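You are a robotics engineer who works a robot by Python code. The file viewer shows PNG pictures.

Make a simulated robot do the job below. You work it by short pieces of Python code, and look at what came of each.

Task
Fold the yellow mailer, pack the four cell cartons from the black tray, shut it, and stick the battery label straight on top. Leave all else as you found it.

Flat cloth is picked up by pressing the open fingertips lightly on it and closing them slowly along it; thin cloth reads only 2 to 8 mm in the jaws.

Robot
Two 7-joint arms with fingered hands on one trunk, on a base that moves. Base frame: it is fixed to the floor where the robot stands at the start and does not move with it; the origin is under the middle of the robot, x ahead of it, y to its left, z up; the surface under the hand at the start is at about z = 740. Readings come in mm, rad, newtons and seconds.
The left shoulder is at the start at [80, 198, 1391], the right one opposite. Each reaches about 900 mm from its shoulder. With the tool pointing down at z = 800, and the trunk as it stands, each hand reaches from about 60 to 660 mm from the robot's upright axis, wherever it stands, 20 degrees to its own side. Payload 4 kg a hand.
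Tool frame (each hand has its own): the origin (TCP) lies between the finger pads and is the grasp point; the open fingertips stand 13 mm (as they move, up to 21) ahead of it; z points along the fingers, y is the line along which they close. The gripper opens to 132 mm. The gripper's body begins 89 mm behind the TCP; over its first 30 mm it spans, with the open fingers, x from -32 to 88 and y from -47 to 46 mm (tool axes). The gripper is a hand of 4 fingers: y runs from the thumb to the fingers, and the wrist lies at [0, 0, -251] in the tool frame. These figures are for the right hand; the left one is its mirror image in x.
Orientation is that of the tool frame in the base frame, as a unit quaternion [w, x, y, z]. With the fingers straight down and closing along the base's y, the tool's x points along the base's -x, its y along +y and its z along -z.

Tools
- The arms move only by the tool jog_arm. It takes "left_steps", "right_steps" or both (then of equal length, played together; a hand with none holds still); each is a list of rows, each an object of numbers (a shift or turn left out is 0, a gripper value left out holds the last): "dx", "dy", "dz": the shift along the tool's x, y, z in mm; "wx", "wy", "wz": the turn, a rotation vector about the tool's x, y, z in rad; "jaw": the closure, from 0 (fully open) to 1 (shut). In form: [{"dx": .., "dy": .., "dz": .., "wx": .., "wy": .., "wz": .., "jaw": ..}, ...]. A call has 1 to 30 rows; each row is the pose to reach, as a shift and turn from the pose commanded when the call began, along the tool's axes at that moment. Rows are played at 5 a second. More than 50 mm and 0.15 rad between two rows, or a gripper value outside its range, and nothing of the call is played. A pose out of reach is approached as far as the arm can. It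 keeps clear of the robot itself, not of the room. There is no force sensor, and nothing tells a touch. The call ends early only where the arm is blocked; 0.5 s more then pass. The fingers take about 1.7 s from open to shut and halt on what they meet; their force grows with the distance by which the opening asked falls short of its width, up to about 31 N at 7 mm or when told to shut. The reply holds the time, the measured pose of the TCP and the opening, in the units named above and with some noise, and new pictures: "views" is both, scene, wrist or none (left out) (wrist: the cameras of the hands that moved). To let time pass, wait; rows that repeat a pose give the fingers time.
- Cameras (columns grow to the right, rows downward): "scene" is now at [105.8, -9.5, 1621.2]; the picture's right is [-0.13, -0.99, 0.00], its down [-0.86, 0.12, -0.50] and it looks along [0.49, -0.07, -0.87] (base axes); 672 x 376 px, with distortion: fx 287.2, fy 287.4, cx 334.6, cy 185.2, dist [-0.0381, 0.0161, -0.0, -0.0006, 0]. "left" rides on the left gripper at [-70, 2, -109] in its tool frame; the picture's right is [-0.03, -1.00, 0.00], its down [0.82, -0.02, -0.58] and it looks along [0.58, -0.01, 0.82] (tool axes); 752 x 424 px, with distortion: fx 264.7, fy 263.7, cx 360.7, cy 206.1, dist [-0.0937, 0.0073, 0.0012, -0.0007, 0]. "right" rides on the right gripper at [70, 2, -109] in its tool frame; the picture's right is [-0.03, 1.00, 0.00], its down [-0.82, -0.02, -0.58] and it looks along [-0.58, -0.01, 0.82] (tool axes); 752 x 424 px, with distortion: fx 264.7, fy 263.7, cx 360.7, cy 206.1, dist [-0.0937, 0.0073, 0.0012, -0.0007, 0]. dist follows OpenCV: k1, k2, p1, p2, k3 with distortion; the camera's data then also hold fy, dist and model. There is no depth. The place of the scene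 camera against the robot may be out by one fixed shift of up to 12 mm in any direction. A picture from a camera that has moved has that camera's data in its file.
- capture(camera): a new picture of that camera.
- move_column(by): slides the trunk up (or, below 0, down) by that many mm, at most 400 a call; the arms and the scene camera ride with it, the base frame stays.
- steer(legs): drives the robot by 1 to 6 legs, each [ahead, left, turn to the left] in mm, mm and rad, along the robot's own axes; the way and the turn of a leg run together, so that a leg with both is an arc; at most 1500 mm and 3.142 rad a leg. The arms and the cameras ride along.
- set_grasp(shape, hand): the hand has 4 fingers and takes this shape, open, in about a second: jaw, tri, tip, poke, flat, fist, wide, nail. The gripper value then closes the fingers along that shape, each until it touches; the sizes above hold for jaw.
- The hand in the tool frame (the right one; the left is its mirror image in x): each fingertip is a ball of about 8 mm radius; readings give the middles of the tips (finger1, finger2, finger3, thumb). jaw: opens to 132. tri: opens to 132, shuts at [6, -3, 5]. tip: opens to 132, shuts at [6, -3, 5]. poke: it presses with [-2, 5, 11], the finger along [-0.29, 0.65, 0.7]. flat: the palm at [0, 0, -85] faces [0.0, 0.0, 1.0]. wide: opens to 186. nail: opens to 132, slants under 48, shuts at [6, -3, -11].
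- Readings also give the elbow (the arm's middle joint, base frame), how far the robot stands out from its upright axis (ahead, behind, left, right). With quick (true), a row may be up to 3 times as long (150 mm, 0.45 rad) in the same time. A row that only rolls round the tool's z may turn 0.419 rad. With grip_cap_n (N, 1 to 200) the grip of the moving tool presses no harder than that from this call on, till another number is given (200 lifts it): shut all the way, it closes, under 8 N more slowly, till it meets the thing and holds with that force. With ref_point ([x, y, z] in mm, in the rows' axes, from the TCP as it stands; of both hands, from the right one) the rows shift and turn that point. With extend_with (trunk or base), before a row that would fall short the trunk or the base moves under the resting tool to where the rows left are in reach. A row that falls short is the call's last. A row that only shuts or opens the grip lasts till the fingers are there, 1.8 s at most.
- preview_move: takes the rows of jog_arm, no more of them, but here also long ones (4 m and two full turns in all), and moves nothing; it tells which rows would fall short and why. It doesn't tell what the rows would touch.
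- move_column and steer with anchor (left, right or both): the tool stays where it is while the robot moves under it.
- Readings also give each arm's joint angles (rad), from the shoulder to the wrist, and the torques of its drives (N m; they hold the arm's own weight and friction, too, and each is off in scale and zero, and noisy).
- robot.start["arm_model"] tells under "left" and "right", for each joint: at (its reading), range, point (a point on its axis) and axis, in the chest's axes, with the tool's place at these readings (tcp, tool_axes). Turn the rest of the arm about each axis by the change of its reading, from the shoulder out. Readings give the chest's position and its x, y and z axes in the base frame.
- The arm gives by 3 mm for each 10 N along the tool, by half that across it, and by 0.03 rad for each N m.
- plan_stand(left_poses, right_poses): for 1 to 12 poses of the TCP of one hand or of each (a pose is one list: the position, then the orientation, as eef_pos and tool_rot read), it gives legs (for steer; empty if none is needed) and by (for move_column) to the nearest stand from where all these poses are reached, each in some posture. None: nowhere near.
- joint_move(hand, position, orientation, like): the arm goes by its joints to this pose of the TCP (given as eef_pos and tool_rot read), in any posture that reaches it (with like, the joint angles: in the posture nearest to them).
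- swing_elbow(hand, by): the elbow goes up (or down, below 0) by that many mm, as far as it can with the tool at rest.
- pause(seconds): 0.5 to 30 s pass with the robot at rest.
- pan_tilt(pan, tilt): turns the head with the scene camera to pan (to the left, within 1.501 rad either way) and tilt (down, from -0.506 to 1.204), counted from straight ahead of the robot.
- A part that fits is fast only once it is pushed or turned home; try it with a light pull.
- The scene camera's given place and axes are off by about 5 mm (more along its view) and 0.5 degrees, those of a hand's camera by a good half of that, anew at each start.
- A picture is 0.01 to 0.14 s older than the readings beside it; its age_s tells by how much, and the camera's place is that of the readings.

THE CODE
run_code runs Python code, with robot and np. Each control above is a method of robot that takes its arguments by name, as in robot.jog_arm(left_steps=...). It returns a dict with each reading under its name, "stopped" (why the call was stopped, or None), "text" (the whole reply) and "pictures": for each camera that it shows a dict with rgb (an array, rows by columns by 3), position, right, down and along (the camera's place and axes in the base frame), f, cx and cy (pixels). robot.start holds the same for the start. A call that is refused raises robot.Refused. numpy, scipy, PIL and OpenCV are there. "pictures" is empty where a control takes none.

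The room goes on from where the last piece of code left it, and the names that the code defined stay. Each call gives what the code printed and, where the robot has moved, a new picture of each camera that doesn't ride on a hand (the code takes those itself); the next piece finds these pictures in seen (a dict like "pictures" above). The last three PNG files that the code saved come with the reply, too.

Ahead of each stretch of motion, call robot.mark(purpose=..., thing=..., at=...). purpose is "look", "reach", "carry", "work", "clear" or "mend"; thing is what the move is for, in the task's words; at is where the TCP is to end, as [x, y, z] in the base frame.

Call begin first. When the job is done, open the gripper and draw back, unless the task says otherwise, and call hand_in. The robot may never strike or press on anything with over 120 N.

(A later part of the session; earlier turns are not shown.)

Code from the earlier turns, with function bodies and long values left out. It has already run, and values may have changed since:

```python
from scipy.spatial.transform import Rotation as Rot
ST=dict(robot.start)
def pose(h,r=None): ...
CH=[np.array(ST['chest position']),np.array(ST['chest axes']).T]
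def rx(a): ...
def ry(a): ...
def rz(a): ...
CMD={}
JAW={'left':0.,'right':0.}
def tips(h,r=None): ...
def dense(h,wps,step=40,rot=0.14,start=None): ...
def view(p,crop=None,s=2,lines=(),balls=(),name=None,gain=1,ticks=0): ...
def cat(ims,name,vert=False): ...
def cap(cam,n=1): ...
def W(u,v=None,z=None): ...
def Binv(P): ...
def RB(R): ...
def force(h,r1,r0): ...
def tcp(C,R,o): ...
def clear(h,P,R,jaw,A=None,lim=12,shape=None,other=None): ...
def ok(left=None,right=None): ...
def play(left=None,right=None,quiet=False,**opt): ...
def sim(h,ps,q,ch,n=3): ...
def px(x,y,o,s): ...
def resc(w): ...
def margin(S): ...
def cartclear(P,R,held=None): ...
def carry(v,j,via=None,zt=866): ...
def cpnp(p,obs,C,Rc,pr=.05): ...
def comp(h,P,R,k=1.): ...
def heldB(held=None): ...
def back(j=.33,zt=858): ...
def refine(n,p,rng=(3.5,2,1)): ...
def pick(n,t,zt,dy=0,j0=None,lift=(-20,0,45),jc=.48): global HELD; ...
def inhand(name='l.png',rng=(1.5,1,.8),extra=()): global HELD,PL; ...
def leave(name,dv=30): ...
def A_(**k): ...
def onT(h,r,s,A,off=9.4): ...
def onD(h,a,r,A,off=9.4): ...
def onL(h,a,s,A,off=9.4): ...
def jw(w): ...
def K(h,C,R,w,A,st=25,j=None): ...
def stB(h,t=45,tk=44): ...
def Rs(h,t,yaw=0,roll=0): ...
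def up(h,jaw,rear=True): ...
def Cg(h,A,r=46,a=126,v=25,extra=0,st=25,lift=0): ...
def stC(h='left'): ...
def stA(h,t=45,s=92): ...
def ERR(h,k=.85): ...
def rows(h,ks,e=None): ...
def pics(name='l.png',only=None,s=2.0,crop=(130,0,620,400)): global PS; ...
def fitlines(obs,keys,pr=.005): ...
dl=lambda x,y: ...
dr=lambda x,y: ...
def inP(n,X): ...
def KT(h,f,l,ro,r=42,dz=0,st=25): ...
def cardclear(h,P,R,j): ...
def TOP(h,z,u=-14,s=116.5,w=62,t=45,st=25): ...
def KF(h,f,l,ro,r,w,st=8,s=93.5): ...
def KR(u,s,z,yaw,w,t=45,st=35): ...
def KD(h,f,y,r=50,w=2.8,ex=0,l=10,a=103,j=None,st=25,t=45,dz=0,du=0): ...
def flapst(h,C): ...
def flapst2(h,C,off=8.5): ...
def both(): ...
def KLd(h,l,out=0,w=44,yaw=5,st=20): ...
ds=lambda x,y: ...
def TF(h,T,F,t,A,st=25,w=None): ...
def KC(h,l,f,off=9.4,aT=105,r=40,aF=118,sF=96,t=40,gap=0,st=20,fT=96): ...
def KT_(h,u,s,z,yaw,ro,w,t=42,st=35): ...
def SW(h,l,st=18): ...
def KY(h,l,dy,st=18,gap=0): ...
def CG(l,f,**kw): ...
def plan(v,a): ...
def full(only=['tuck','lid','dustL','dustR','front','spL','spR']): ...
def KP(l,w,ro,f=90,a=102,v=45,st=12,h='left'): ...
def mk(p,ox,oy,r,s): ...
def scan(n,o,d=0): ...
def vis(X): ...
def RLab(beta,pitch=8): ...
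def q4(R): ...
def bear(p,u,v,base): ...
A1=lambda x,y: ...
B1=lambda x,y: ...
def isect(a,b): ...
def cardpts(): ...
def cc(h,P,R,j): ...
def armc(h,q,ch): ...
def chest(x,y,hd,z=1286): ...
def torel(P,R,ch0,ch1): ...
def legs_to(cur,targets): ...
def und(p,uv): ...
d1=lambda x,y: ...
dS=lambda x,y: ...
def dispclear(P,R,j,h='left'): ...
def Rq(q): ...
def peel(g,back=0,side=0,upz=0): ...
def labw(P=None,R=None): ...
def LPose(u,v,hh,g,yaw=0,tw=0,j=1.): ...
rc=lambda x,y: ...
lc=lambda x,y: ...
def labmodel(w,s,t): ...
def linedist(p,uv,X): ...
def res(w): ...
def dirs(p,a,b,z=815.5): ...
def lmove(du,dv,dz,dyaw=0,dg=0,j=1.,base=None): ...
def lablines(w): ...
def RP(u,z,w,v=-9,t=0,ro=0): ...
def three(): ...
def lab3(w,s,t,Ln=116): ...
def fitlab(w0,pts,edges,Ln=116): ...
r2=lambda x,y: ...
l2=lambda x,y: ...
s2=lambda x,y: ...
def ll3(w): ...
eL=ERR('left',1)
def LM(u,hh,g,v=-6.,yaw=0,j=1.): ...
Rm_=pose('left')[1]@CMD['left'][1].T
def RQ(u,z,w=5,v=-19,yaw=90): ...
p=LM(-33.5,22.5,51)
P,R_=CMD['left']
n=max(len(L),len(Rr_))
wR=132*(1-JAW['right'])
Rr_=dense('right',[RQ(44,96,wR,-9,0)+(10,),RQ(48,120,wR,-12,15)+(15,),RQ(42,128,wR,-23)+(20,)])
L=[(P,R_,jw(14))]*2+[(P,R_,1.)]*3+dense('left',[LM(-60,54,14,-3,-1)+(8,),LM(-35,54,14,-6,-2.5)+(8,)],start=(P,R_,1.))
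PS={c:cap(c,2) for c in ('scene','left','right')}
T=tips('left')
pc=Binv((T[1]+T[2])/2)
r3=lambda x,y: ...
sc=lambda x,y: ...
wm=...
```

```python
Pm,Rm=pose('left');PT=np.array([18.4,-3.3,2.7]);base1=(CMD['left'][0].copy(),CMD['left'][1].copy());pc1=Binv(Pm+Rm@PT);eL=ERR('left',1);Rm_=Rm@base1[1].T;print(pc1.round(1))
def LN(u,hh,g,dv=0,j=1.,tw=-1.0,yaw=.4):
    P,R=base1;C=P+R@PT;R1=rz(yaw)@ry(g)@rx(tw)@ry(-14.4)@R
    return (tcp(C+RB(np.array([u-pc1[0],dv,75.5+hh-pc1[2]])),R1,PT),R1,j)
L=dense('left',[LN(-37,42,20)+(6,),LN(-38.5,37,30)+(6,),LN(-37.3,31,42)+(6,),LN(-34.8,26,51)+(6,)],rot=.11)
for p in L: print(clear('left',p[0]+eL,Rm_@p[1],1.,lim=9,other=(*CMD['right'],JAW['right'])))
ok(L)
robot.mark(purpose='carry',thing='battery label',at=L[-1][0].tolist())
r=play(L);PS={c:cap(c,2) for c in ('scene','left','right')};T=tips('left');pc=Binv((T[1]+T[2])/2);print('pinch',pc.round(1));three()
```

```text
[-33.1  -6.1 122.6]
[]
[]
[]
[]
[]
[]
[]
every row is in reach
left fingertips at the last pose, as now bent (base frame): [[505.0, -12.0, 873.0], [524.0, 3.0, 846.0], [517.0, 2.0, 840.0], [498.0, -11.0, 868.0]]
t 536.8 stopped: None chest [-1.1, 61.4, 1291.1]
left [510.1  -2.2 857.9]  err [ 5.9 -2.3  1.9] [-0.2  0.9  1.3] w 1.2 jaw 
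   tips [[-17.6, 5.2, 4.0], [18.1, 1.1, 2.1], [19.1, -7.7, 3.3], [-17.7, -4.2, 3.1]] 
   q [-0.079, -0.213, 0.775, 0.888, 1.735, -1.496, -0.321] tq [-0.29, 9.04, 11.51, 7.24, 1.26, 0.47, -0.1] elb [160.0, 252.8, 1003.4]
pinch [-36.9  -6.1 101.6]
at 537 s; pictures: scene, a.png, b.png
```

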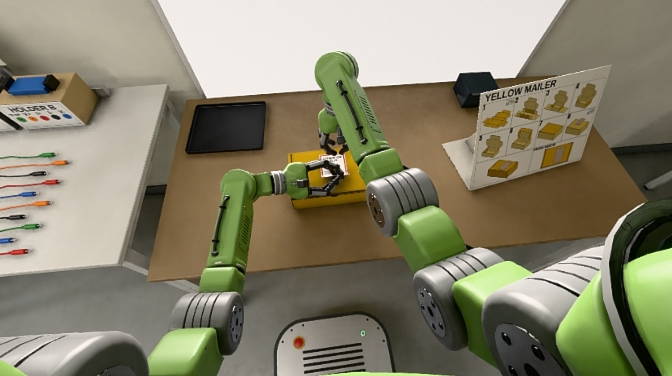

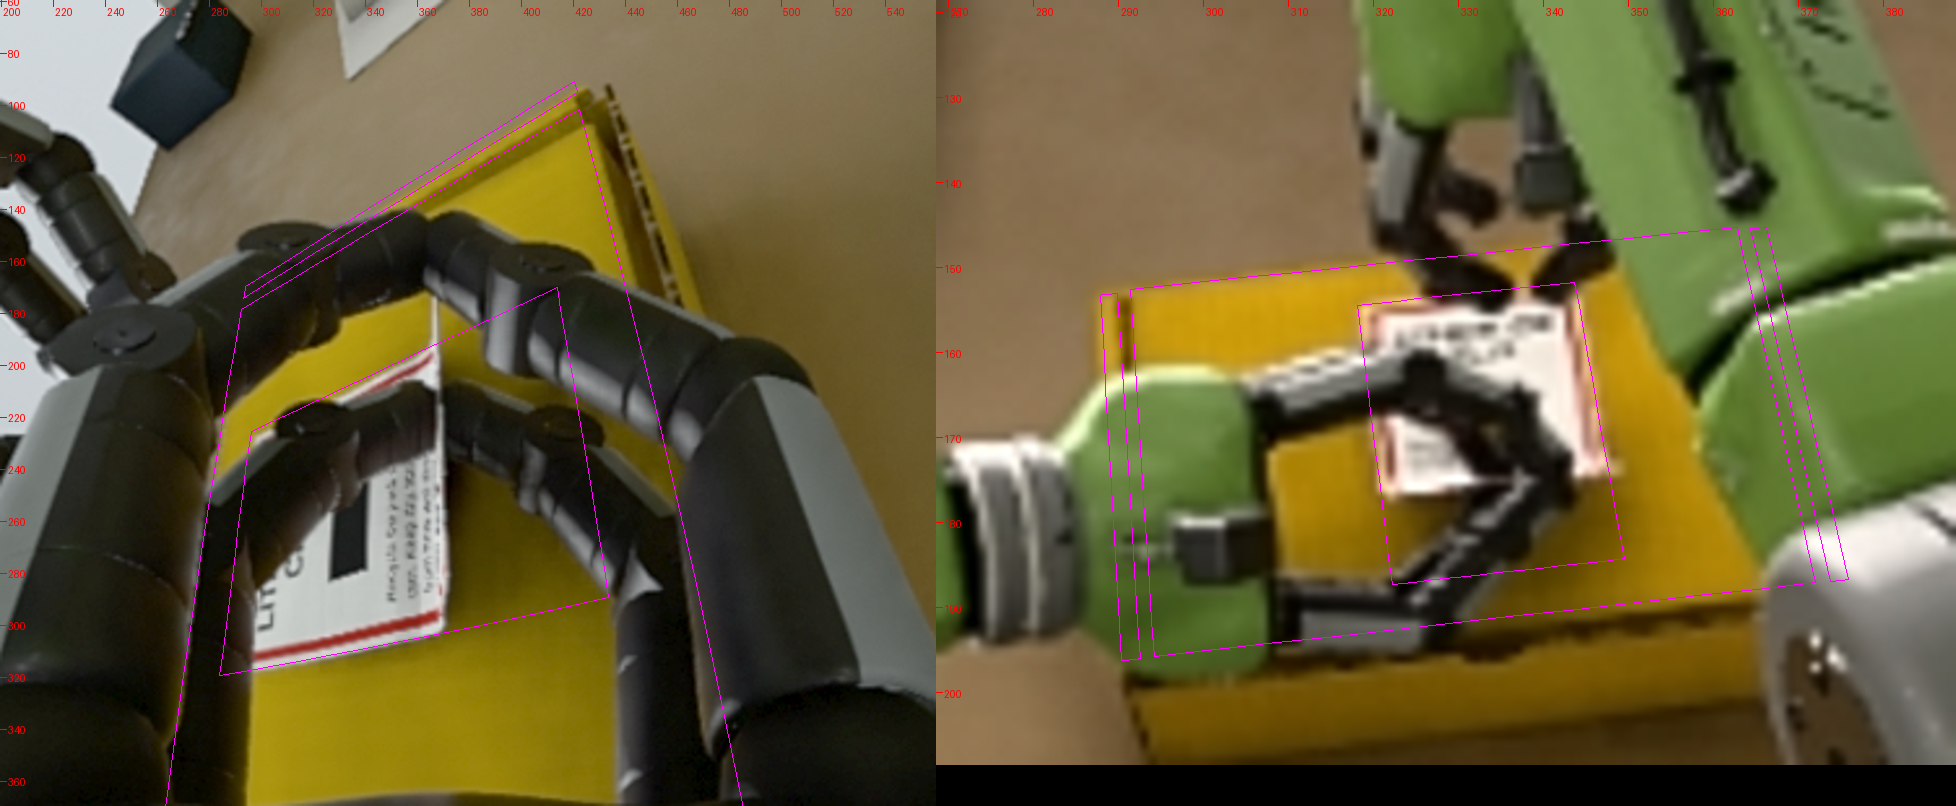

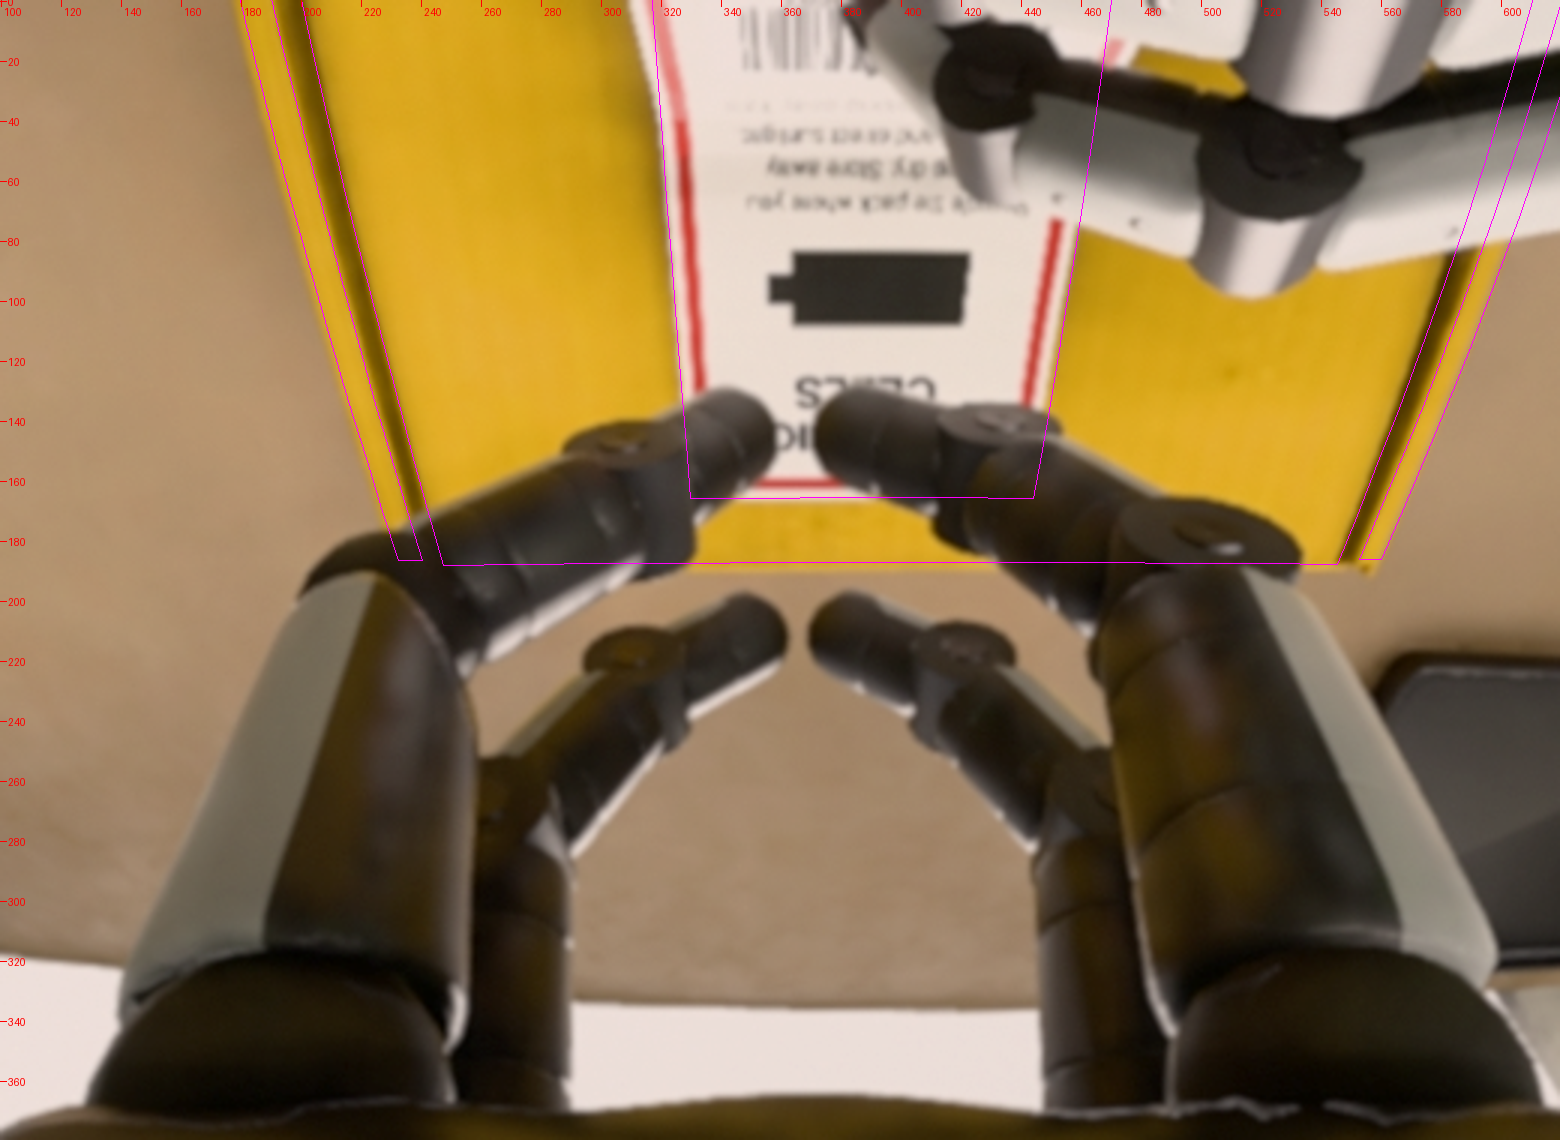

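```python
eR=ERR('right',1);jR=JAW['right']
def RZ(u,z,v=-22): p=RQ(u,z,4,v);return (p[0]-eR,p[1],jR)
Rr_=[RZ(36,112),RZ(29,98),RZ(27,89),RZ(27,83),RZ(27,77),RZ(27,71)]+[RZ(27,71)]*4
L=[LN(-34.4,24.7,51)]*len(Rr_)
lp=(L[0][0]+ERR('left',1),Rm_@L[0][1],1.)
for p in Rr_[:4]: print(clear('right',p[0]+eR,p[1],p[2],lim=-9,other=lp))
ok(L,Rr_)
robot.mark(purpose='work',thing='battery label',at=Rr_[-1][0].tolist())
r0=dict(ST);r=play(L,Rr_);PS={c:cap(c,2) for c in ('scene','left','right')};T=tips('left');print('pinch',Binv((T[1]+T[2])/2).round(1));print(Binv(tips('right')).round(1),force('right',r,r0).round(1));three()
```

```text
['HAND F+m-F+m 23']
['HAND F+m-F+m 14']
['HAND F+p-F+m 10']
['HAND F+p-F+m 10']
every row is in reach
left fingertips at the last pose, as now bent (base frame): [[506.0, -12.0, 872.0], [524.0, 3.0, 845.0], [518.0, 2.0, 839.0], [498.0, -11.0, 867.0]]
right fingertips at the last pose, as now bent (base frame): [[566.0, -4.0, 812.0], [602.0, -4.0, 812.0], [602.0, -22.0, 812.0], [565.0, -24.0, 812.0]]
t 539.2 stopped: None chest [-2.9, 61.1, 1291.4]
left [511.3  -3.9 854.5]  err [ 6.7 -4.  -0.2] [-0.2  0.9  1.4] w 1.2 jaw 
   tips [[-17.6, 5.2, 4.0], [18.1, 1.1, 2.1], [19.1, -7.7, 3.3], [-17.7, -4.2, 3.1]] 
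   q [-0.08, -0.204, 0.778, 0.857, 1.737, -1.489, -0.34] tq [-1.55, 9.6, 13.36, 8.64, 2.31, 0.15, -0.01] elb [161.8, 253.2, 1006.3]
right [586.4 -15.  828. ]  err [ 1.8 -0.7 10.8] [-0.6 -0.2  0.7] w 5.4 jaw 
   tips [[18.1, 5.4, 3.3], [-18.2, 5.3, 2.8], [-17.9, -6.3, 2.7], [19.1, -6.1, 3.3]] 
   q [-0.229, 0.325, 0.672, 0.717, 0.717, -2.121, -0.627] tq [0.25, 3.69, 2.9, 1.36, 0.78, 0.87, 0.05] elb [283.0, -86.2, 1069.6]
pinch [-35.7  -7.8  98.2]
[[ 12.1 -18.4  84.6]
 [ 48.4 -18.   85.2]
 [ 48.2 -29.6  85.4]
 [ 11.2 -29.9  84.7]] [-3.5 -2.8 17.8]
at 539 s; pictures: scene, a.png, b.png
```

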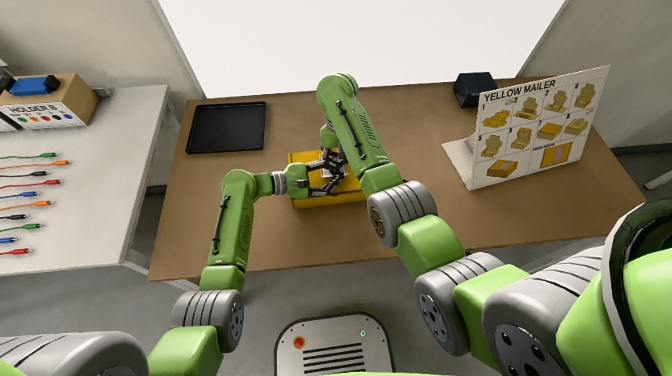

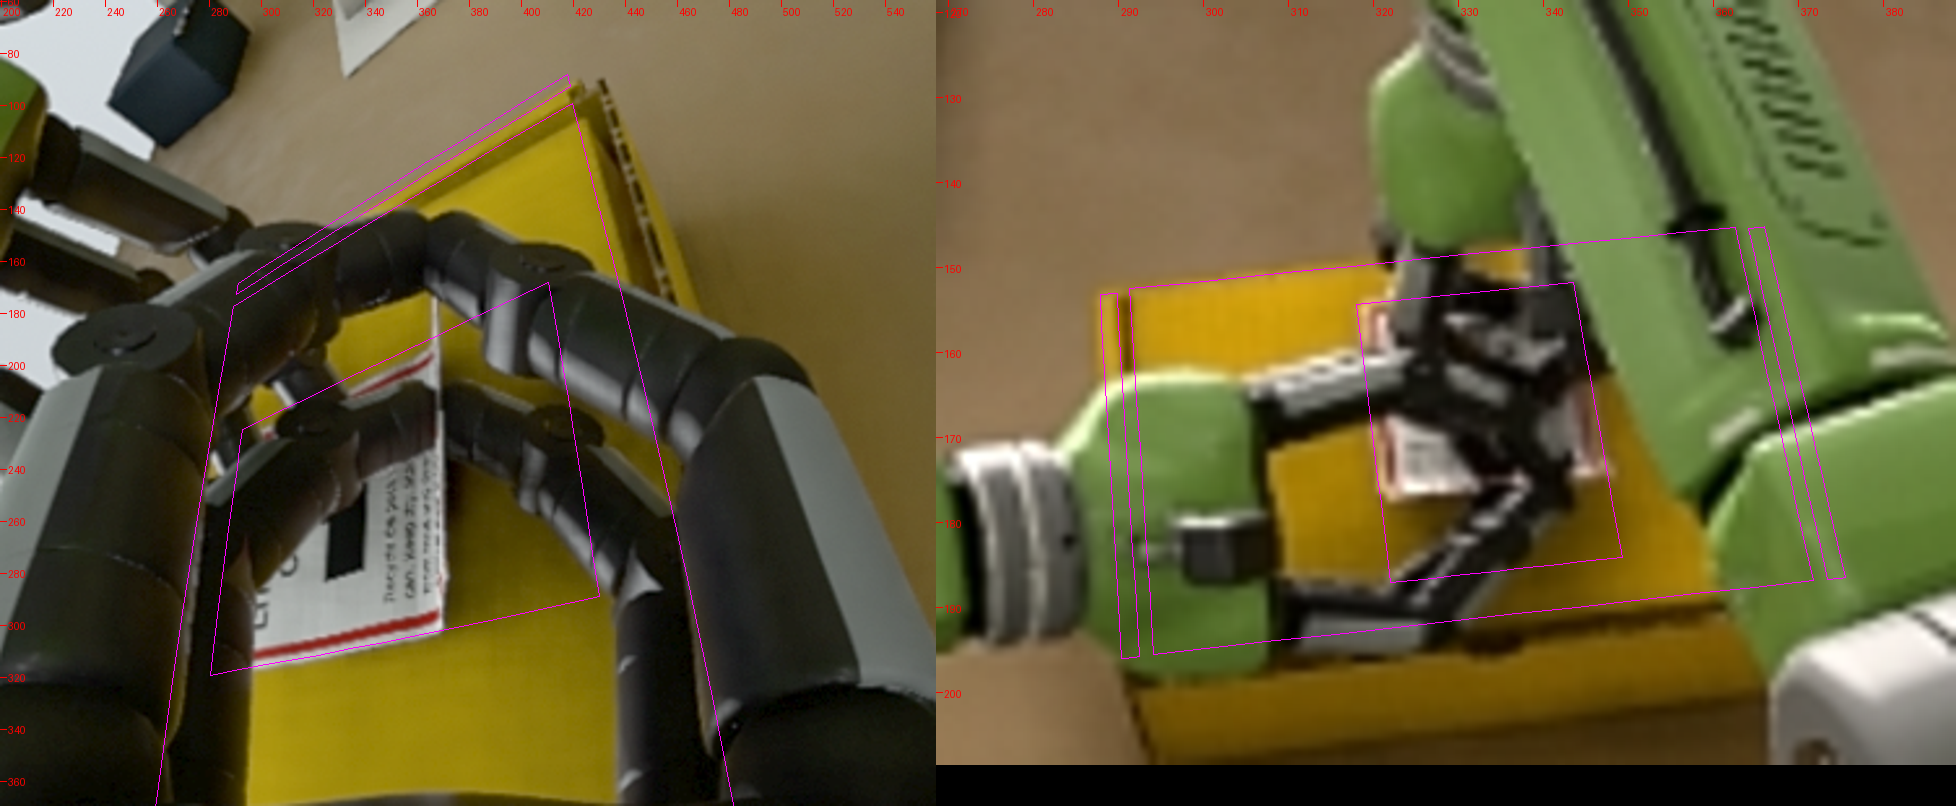

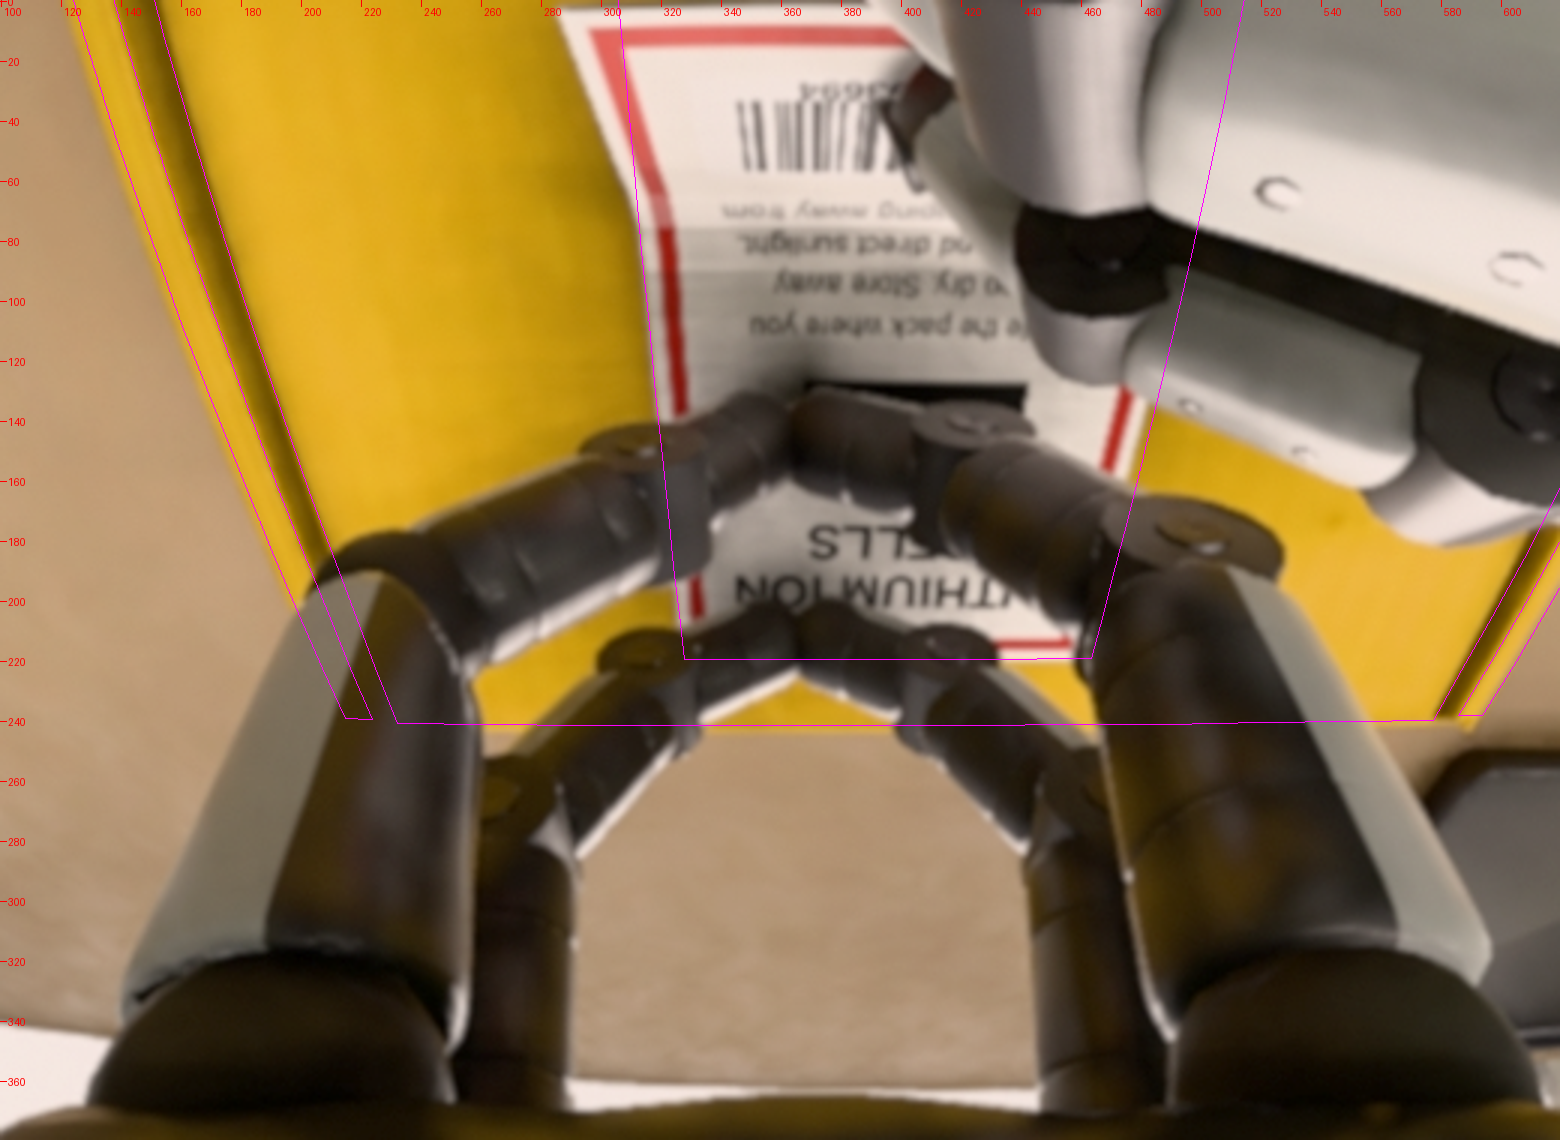

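```python
b2=(CMD['left'][0].copy(),CMD['left'][1].copy());eL=ERR('left',1)
def LO(du,dz,w,dv=0,dg=0): return lmove(du,dv,dz,0,dg,jw(w),b2)
L=[LO(-2,2,8),LO(-4,4.5,15),LO(-6,6,15),LO(-6,6,15)];rp=(*pose('right'),JAW['right'])
for p in L: print(clear('left',p[0]+eL,Rm_@p[1],p[2],lim=9,other=rp))
ok(L)
robot.mark(purpose='clear',thing='battery label',at=L[-1][0].tolist())
r1=dict(ST);PB1=dict(PS);r=play(L);PS={c:cap(c,2) for c in ('scene','left','right')};print(Binv(tips('left')).round(1),force('left',r,r1).round(1),force('right',r,r0).round(1));three()
```

```text
['lid:T+p(out) 7', 'tuck:T+p(out) 9', 'HAND F+m-F+p 11']
['lid:T+m(out) 9', 'HAND F+m-F+p 11']
['HAND F+m-F+p 13']
['HAND F+m-F+p 13']
every row is in reach
left fingertips at the last pose, as now bent (base frame): [[500.0, -12.0, 878.0], [519.0, 2.0, 851.0], [512.0, 2.0, 845.0], [493.0, -11.0, 873.0]]
t 540.5 stopped: None chest [-2.7, 61.6, 1291.5]
left [505.7  -2.  861.6]  err [ 7.1 -2.1  0.9] [-0.1  0.5  1.5] w 15.8 jaw 
   tips [[-17.2, 14.6, 4.9], [18.1, 16.0, 4.6], [17.7, -17.8, 5.9], [-17.7, -15.5, 5.1]] 
   q [-0.08, -0.243, 0.805, 0.894, 1.731, -1.492, -0.319] tq [-2.1, 8.3, 12.58, 8.32, 2.11, -0.14, 0.07] elb [158.1, 255.7, 1006.0]
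[[-48.5 -21.  141.8]
 [-26.2  -8.3 117.5]
 [-52.2  -8.7  95.9]
 [-72.  -20.5 122.9]] [1.6 0.2 0.8] [-3.6 -2.1 17.7]
at 540 s; pictures: scene, a.png, b.png
```

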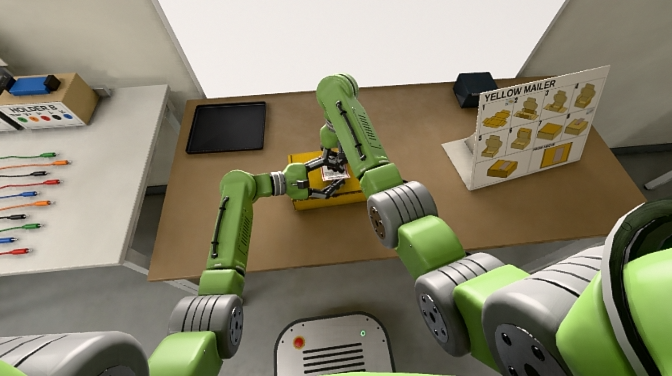

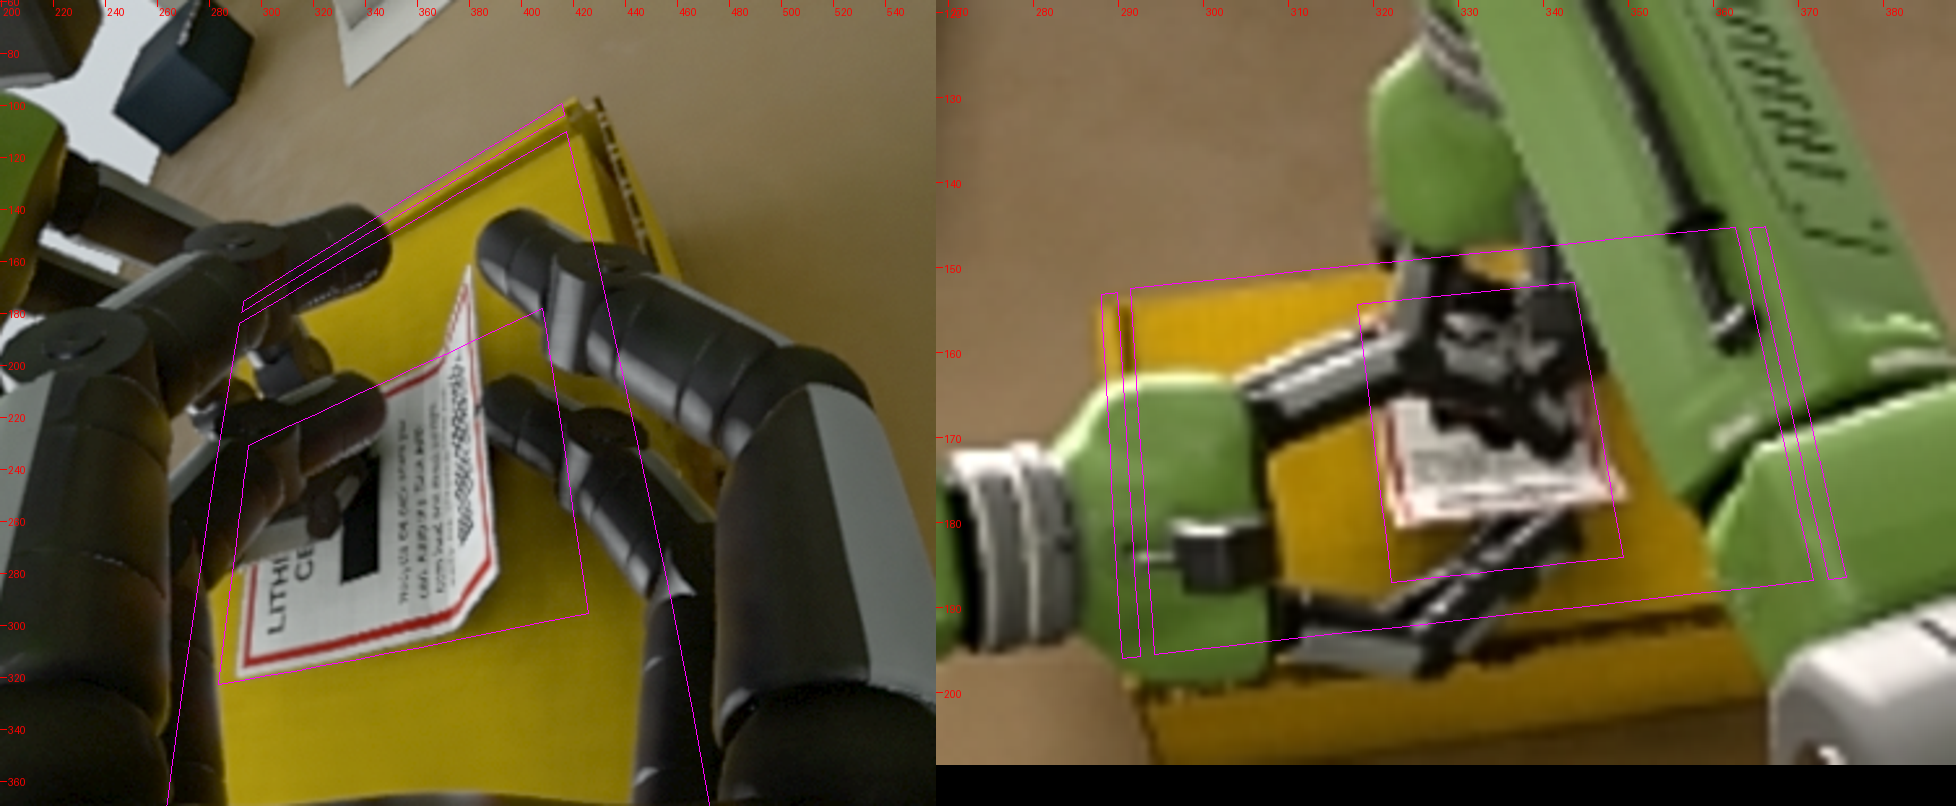

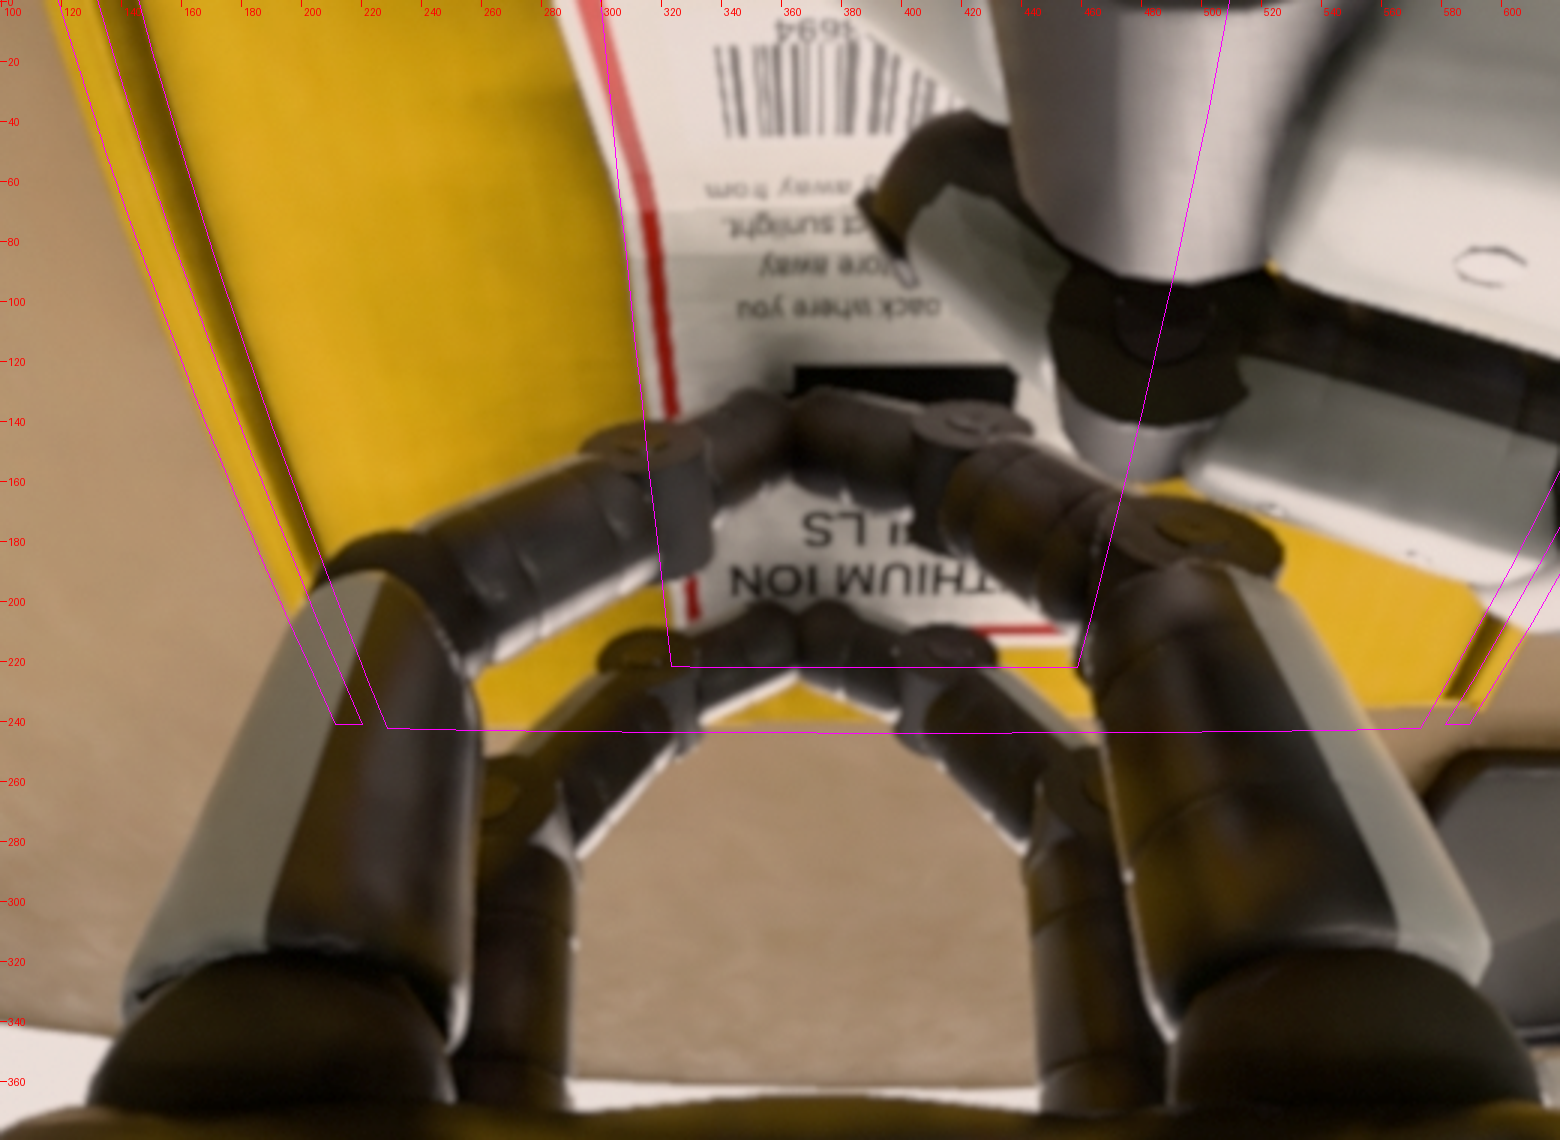

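```python
L=[LO(-11,6,15),LO(-18,7,15),LO(-30,9,15,3)]
ok(L)
robot.mark(purpose='clear',thing='battery label',at=L[-1][0].tolist())
r=play(L);PS={c:cap(c,2) for c in ('scene','left','right')};print(Binv(tips('left')).round(1),force('left',r,r1).round(1),force('right',r,r0).round(1));three()
```

```text
every row is in reach
left fingertips at the last pose, as now bent (base frame): [[484.0, -11.0, 887.0], [506.0, 2.0, 862.0], [480.0, 2.0, 840.0], [460.0, -10.0, 869.0]]
t 542.3 stopped: None chest [-4.9, 60.9, 1292.2]
left [482.2  -0.2 866.7]  err [ 7.7 -3.1  3. ] [-0.1  0.8  1.2] w 15.3 jaw 
   tips [[-17.2, 14.6, 4.9], [18.1, 16.0, 4.6], [17.8, -16.0, 4.8], [-17.7, -15.5, 5.1]] 
   q [-0.079, -0.347, 0.85, 0.976, 1.73, -1.504, -0.291] tq [-0.72, 7.17, 11.53, 7.14, 1.21, 0.53, 0.01] elb [129.0, 254.2, 1004.0]
[[-71.9 -19.1 146.9]
 [-49.7  -6.4 122.5]
 [-74.6  -5.7 102.4]
 [-95.5 -18.5 128.1]] [-1.9 -1.   5.2] [-1.7 -1.6 16.3]
at 542 s; pictures: scene, a.png, b.png
```

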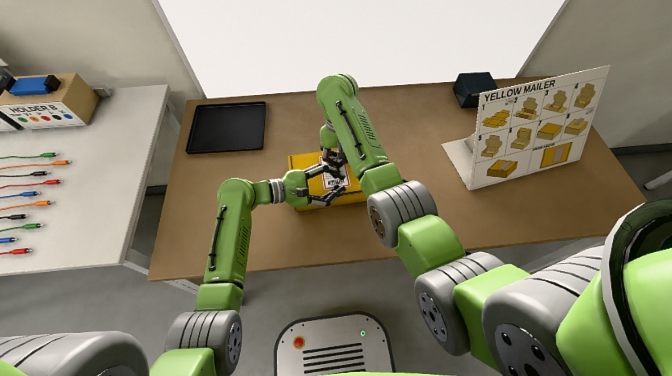

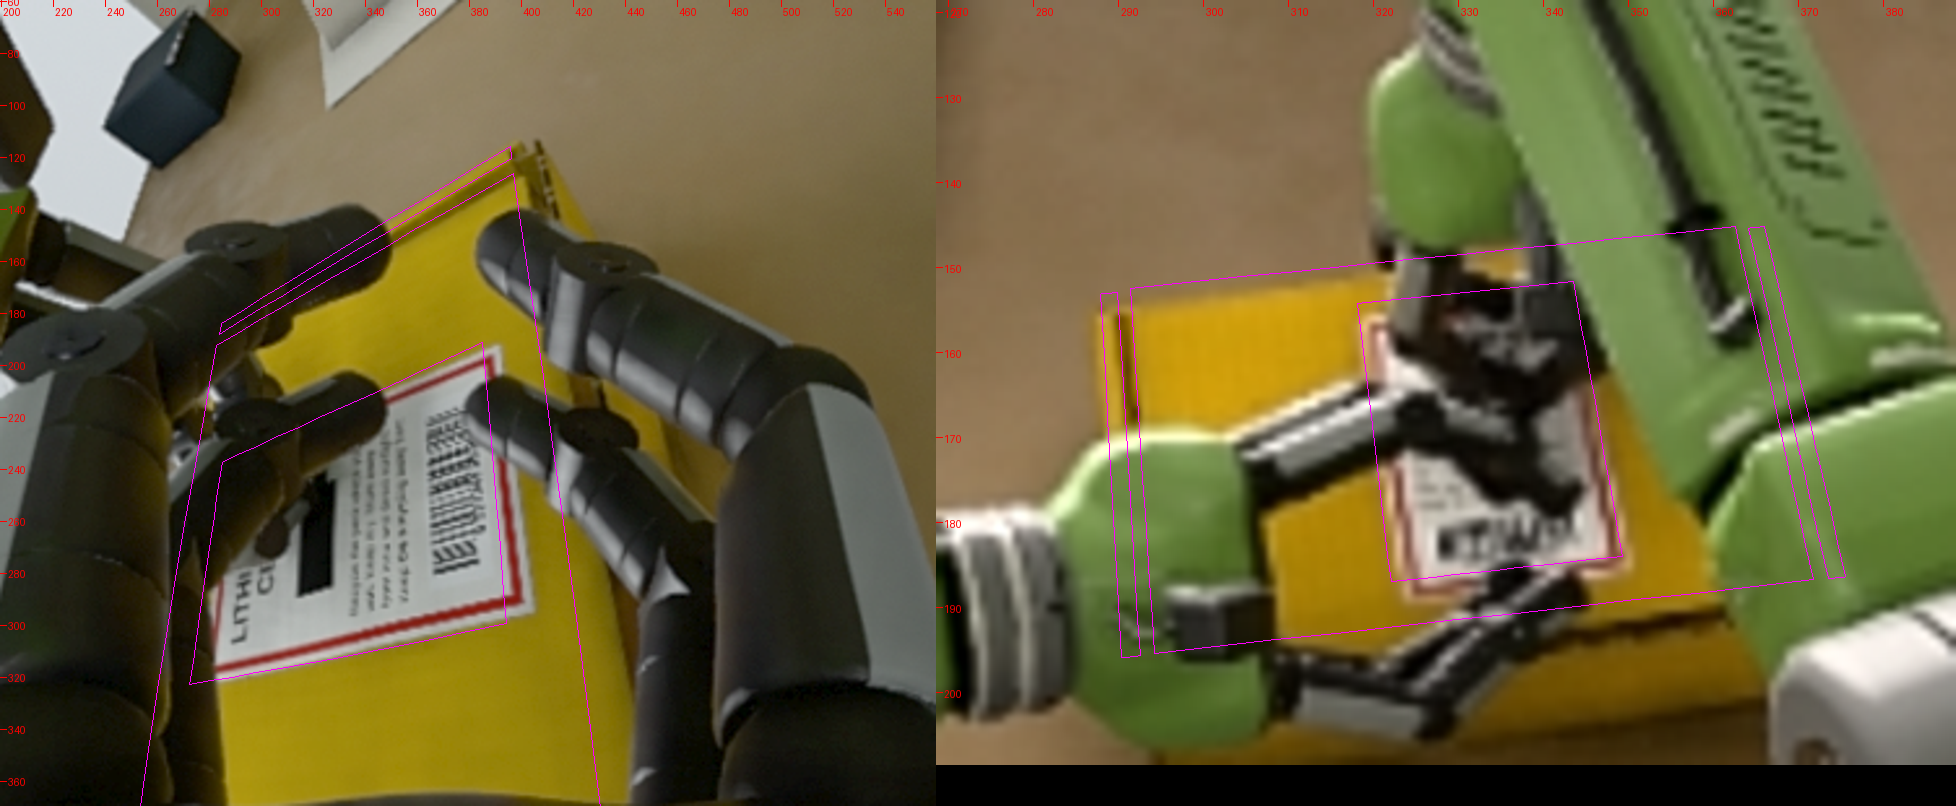

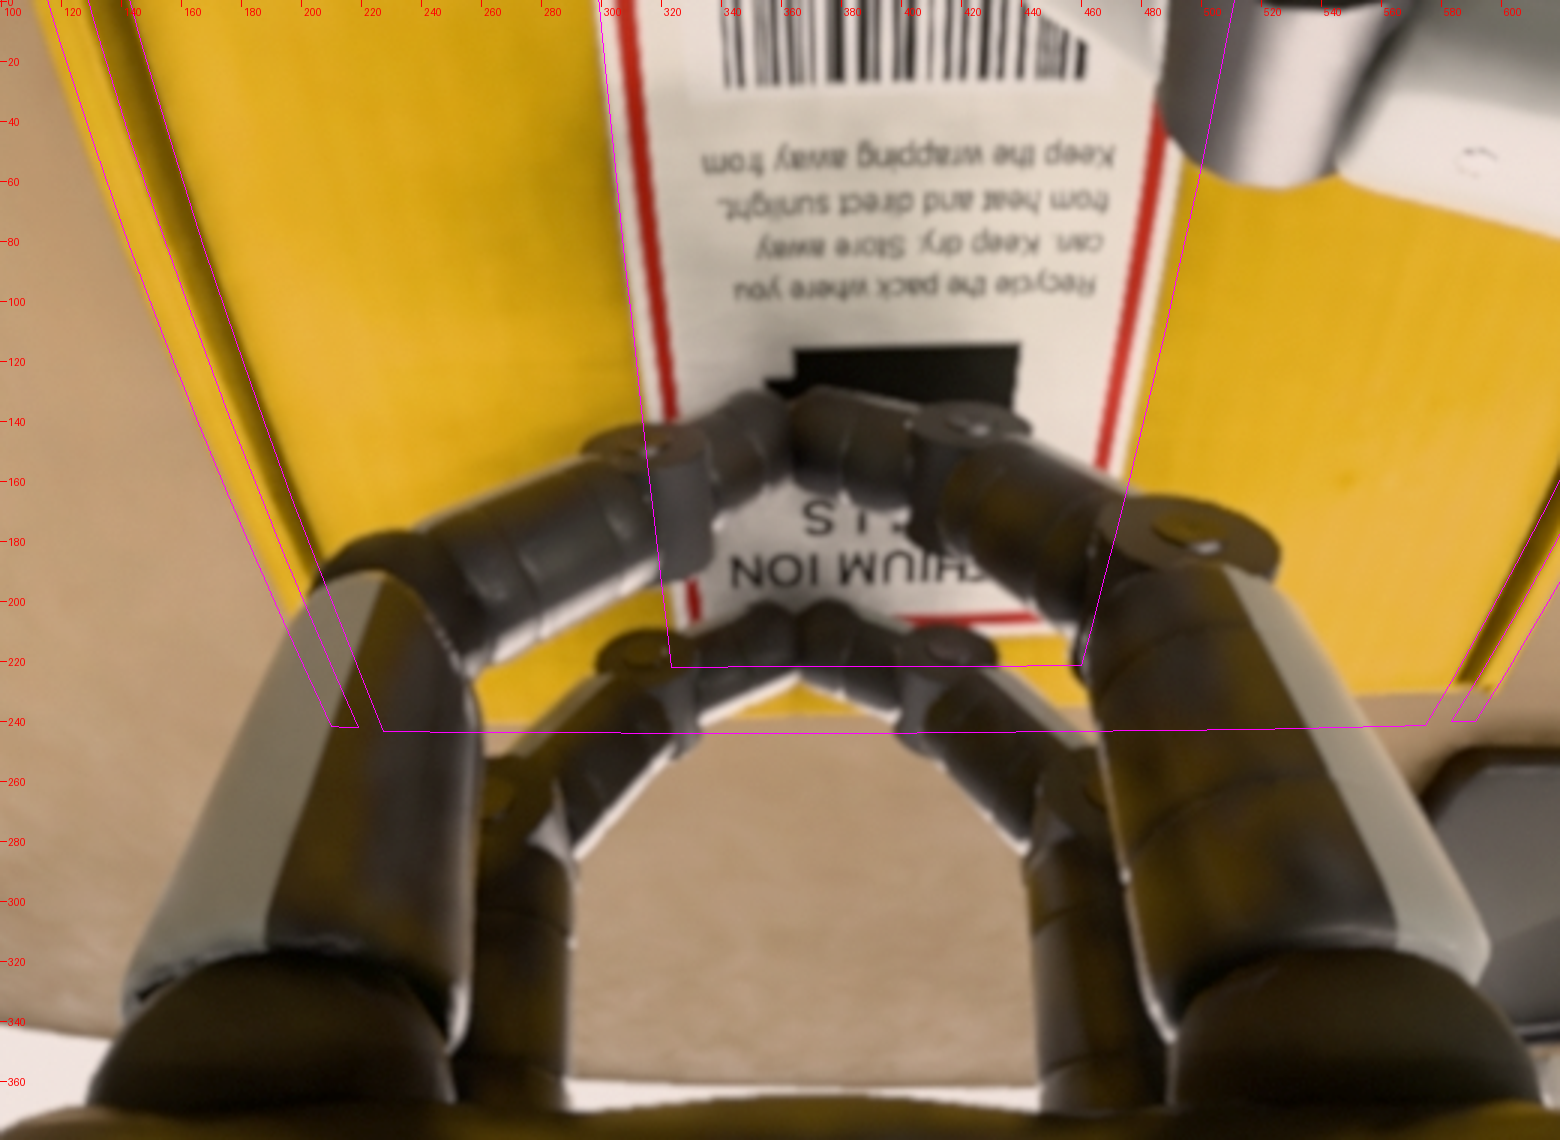

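```python
P,R_=CMD['left'];jL=JAW['left']
L=dense('left',[(P+[-6,30,18],R_,jL,20),(P+[5,120,55],Rot.from_rotvec([0,-.12,.1]).as_matrix()@R_,jw(30),35),(P+[35,230,75],Rot.from_rotvec([0,-.25,.3]).as_matrix()@R_,jw(50),35)])
def RZ(u,z,v,w): p=RQ(u,z,w,v);return (p[0]-eR,p[1],p[2])
Rr_=[RZ(27,77,-22,wR),RZ(27,85,-22,wR),RZ(26,95,-21,10),RZ(14,102,-18,20),RZ(-6,103,-13,28),RZ(-21,98,-10,28),RZ(-25,90,-9,28),RZ(-25,83,-9,28),RZ(-25,77,-9,28),RZ(-25,71,-9,28)]+[RZ(-25,71,-9,28)]*4
eL=ERR('left',1)
for i in range(10):
    a=L[min(i,len(L)-1)];b=Rr_[i];print(clear('left',a[0]+eL,a[1],a[2],lim=8,other=(b[0]+eR,b[1],b[2])),end=' ')
print(margin(sim('left',L,np.array(ST['left_joint angles']),CH)),margin(sim('right',Rr_,np.array(ST['right_joint angles']),CH)));ok(L,Rr_)
robot.mark(purpose='work',thing='battery label',at=Rr_[-1][0].tolist())
r=play(L,Rr_);PS={c:cap(c,2) for c in ('scene','left','right')};print(Binv(tips('right')).round(1),force('right',r,r0).round(1))
cat([view(PS['left'],(200,0,700,300),2,gain=1.4),view(PS['scene'],(269,119,389,209),8)],'a.png');view(PS['right'],(100,0,620,380),3,gain=1.2,ticks=20,name='b.png')
```

```text
['HAND F-m-cam 18'] ['HAND F-d-cam 30'] [] [] [] [] [] [] [] [] 0.24891225185271043 0.9415582392697548
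every row is in reach
left fingertips at the last pose, as now bent (base frame): [[513.0, 220.0, 961.0], [536.0, 240.0, 942.0], [518.0, 234.0, 916.0], [496.0, 215.0, 937.0]]
right fingertips at the last pose, as now bent (base frame): [[513.0, 3.0, 814.0], [549.0, 3.0, 814.0], [550.0, -7.0, 815.0], [513.0, -8.0, 814.0]]
t 546.2 stopped: None chest [-5.5, 62.5, 1291.7]
left [513.8 232.7 939.5]  err [ 4.3 -0.2  0.8] [-0.4  1.   1.2] w 49.7 jaw 
   tips [[-17.5, 32.8, 4.7], [17.4, 32.9, 4.9], [18.5, -33.4, 5.1], [-18.0, -33.2, 5.3]] 
   q [0.52, -0.417, 0.939, 1.1, 1.953, -1.857, -0.307] tq [-1.31, 6.7, 11.33, 7.19, 1.23, 0.76, -0.03] elb [114.5, 283.6, 1010.5]
right [532.4  -0.9 828.5]  err [-0.1  0.8 11.3] [-0.1 -0.9  0.7] w 28.1 jaw 
   tips [[17.9, 21.7, 5.8], [-18.1, 21.8, 5.3], [-18.2, -20.9, 5.4], [18.9, -21.9, 5.1]] 
   q [-0.281, 0.07, 0.834, 0.88, 0.78, -2.215, -0.517] tq [1.09, 1.91, 2.14, 0.16, 0.19, 0.21, 0.01] elb [238.4, -88.1, 1049.2]
[[-41.7  12.4  82.4]
 [ -5.8  13.   83.4]
 [ -5.1 -29.7  83.4]
 [-42.2 -31.2  83.1]] [-2.  -0.6 20. ]
at 546 s; pictures: scene, a.png, b.png
```

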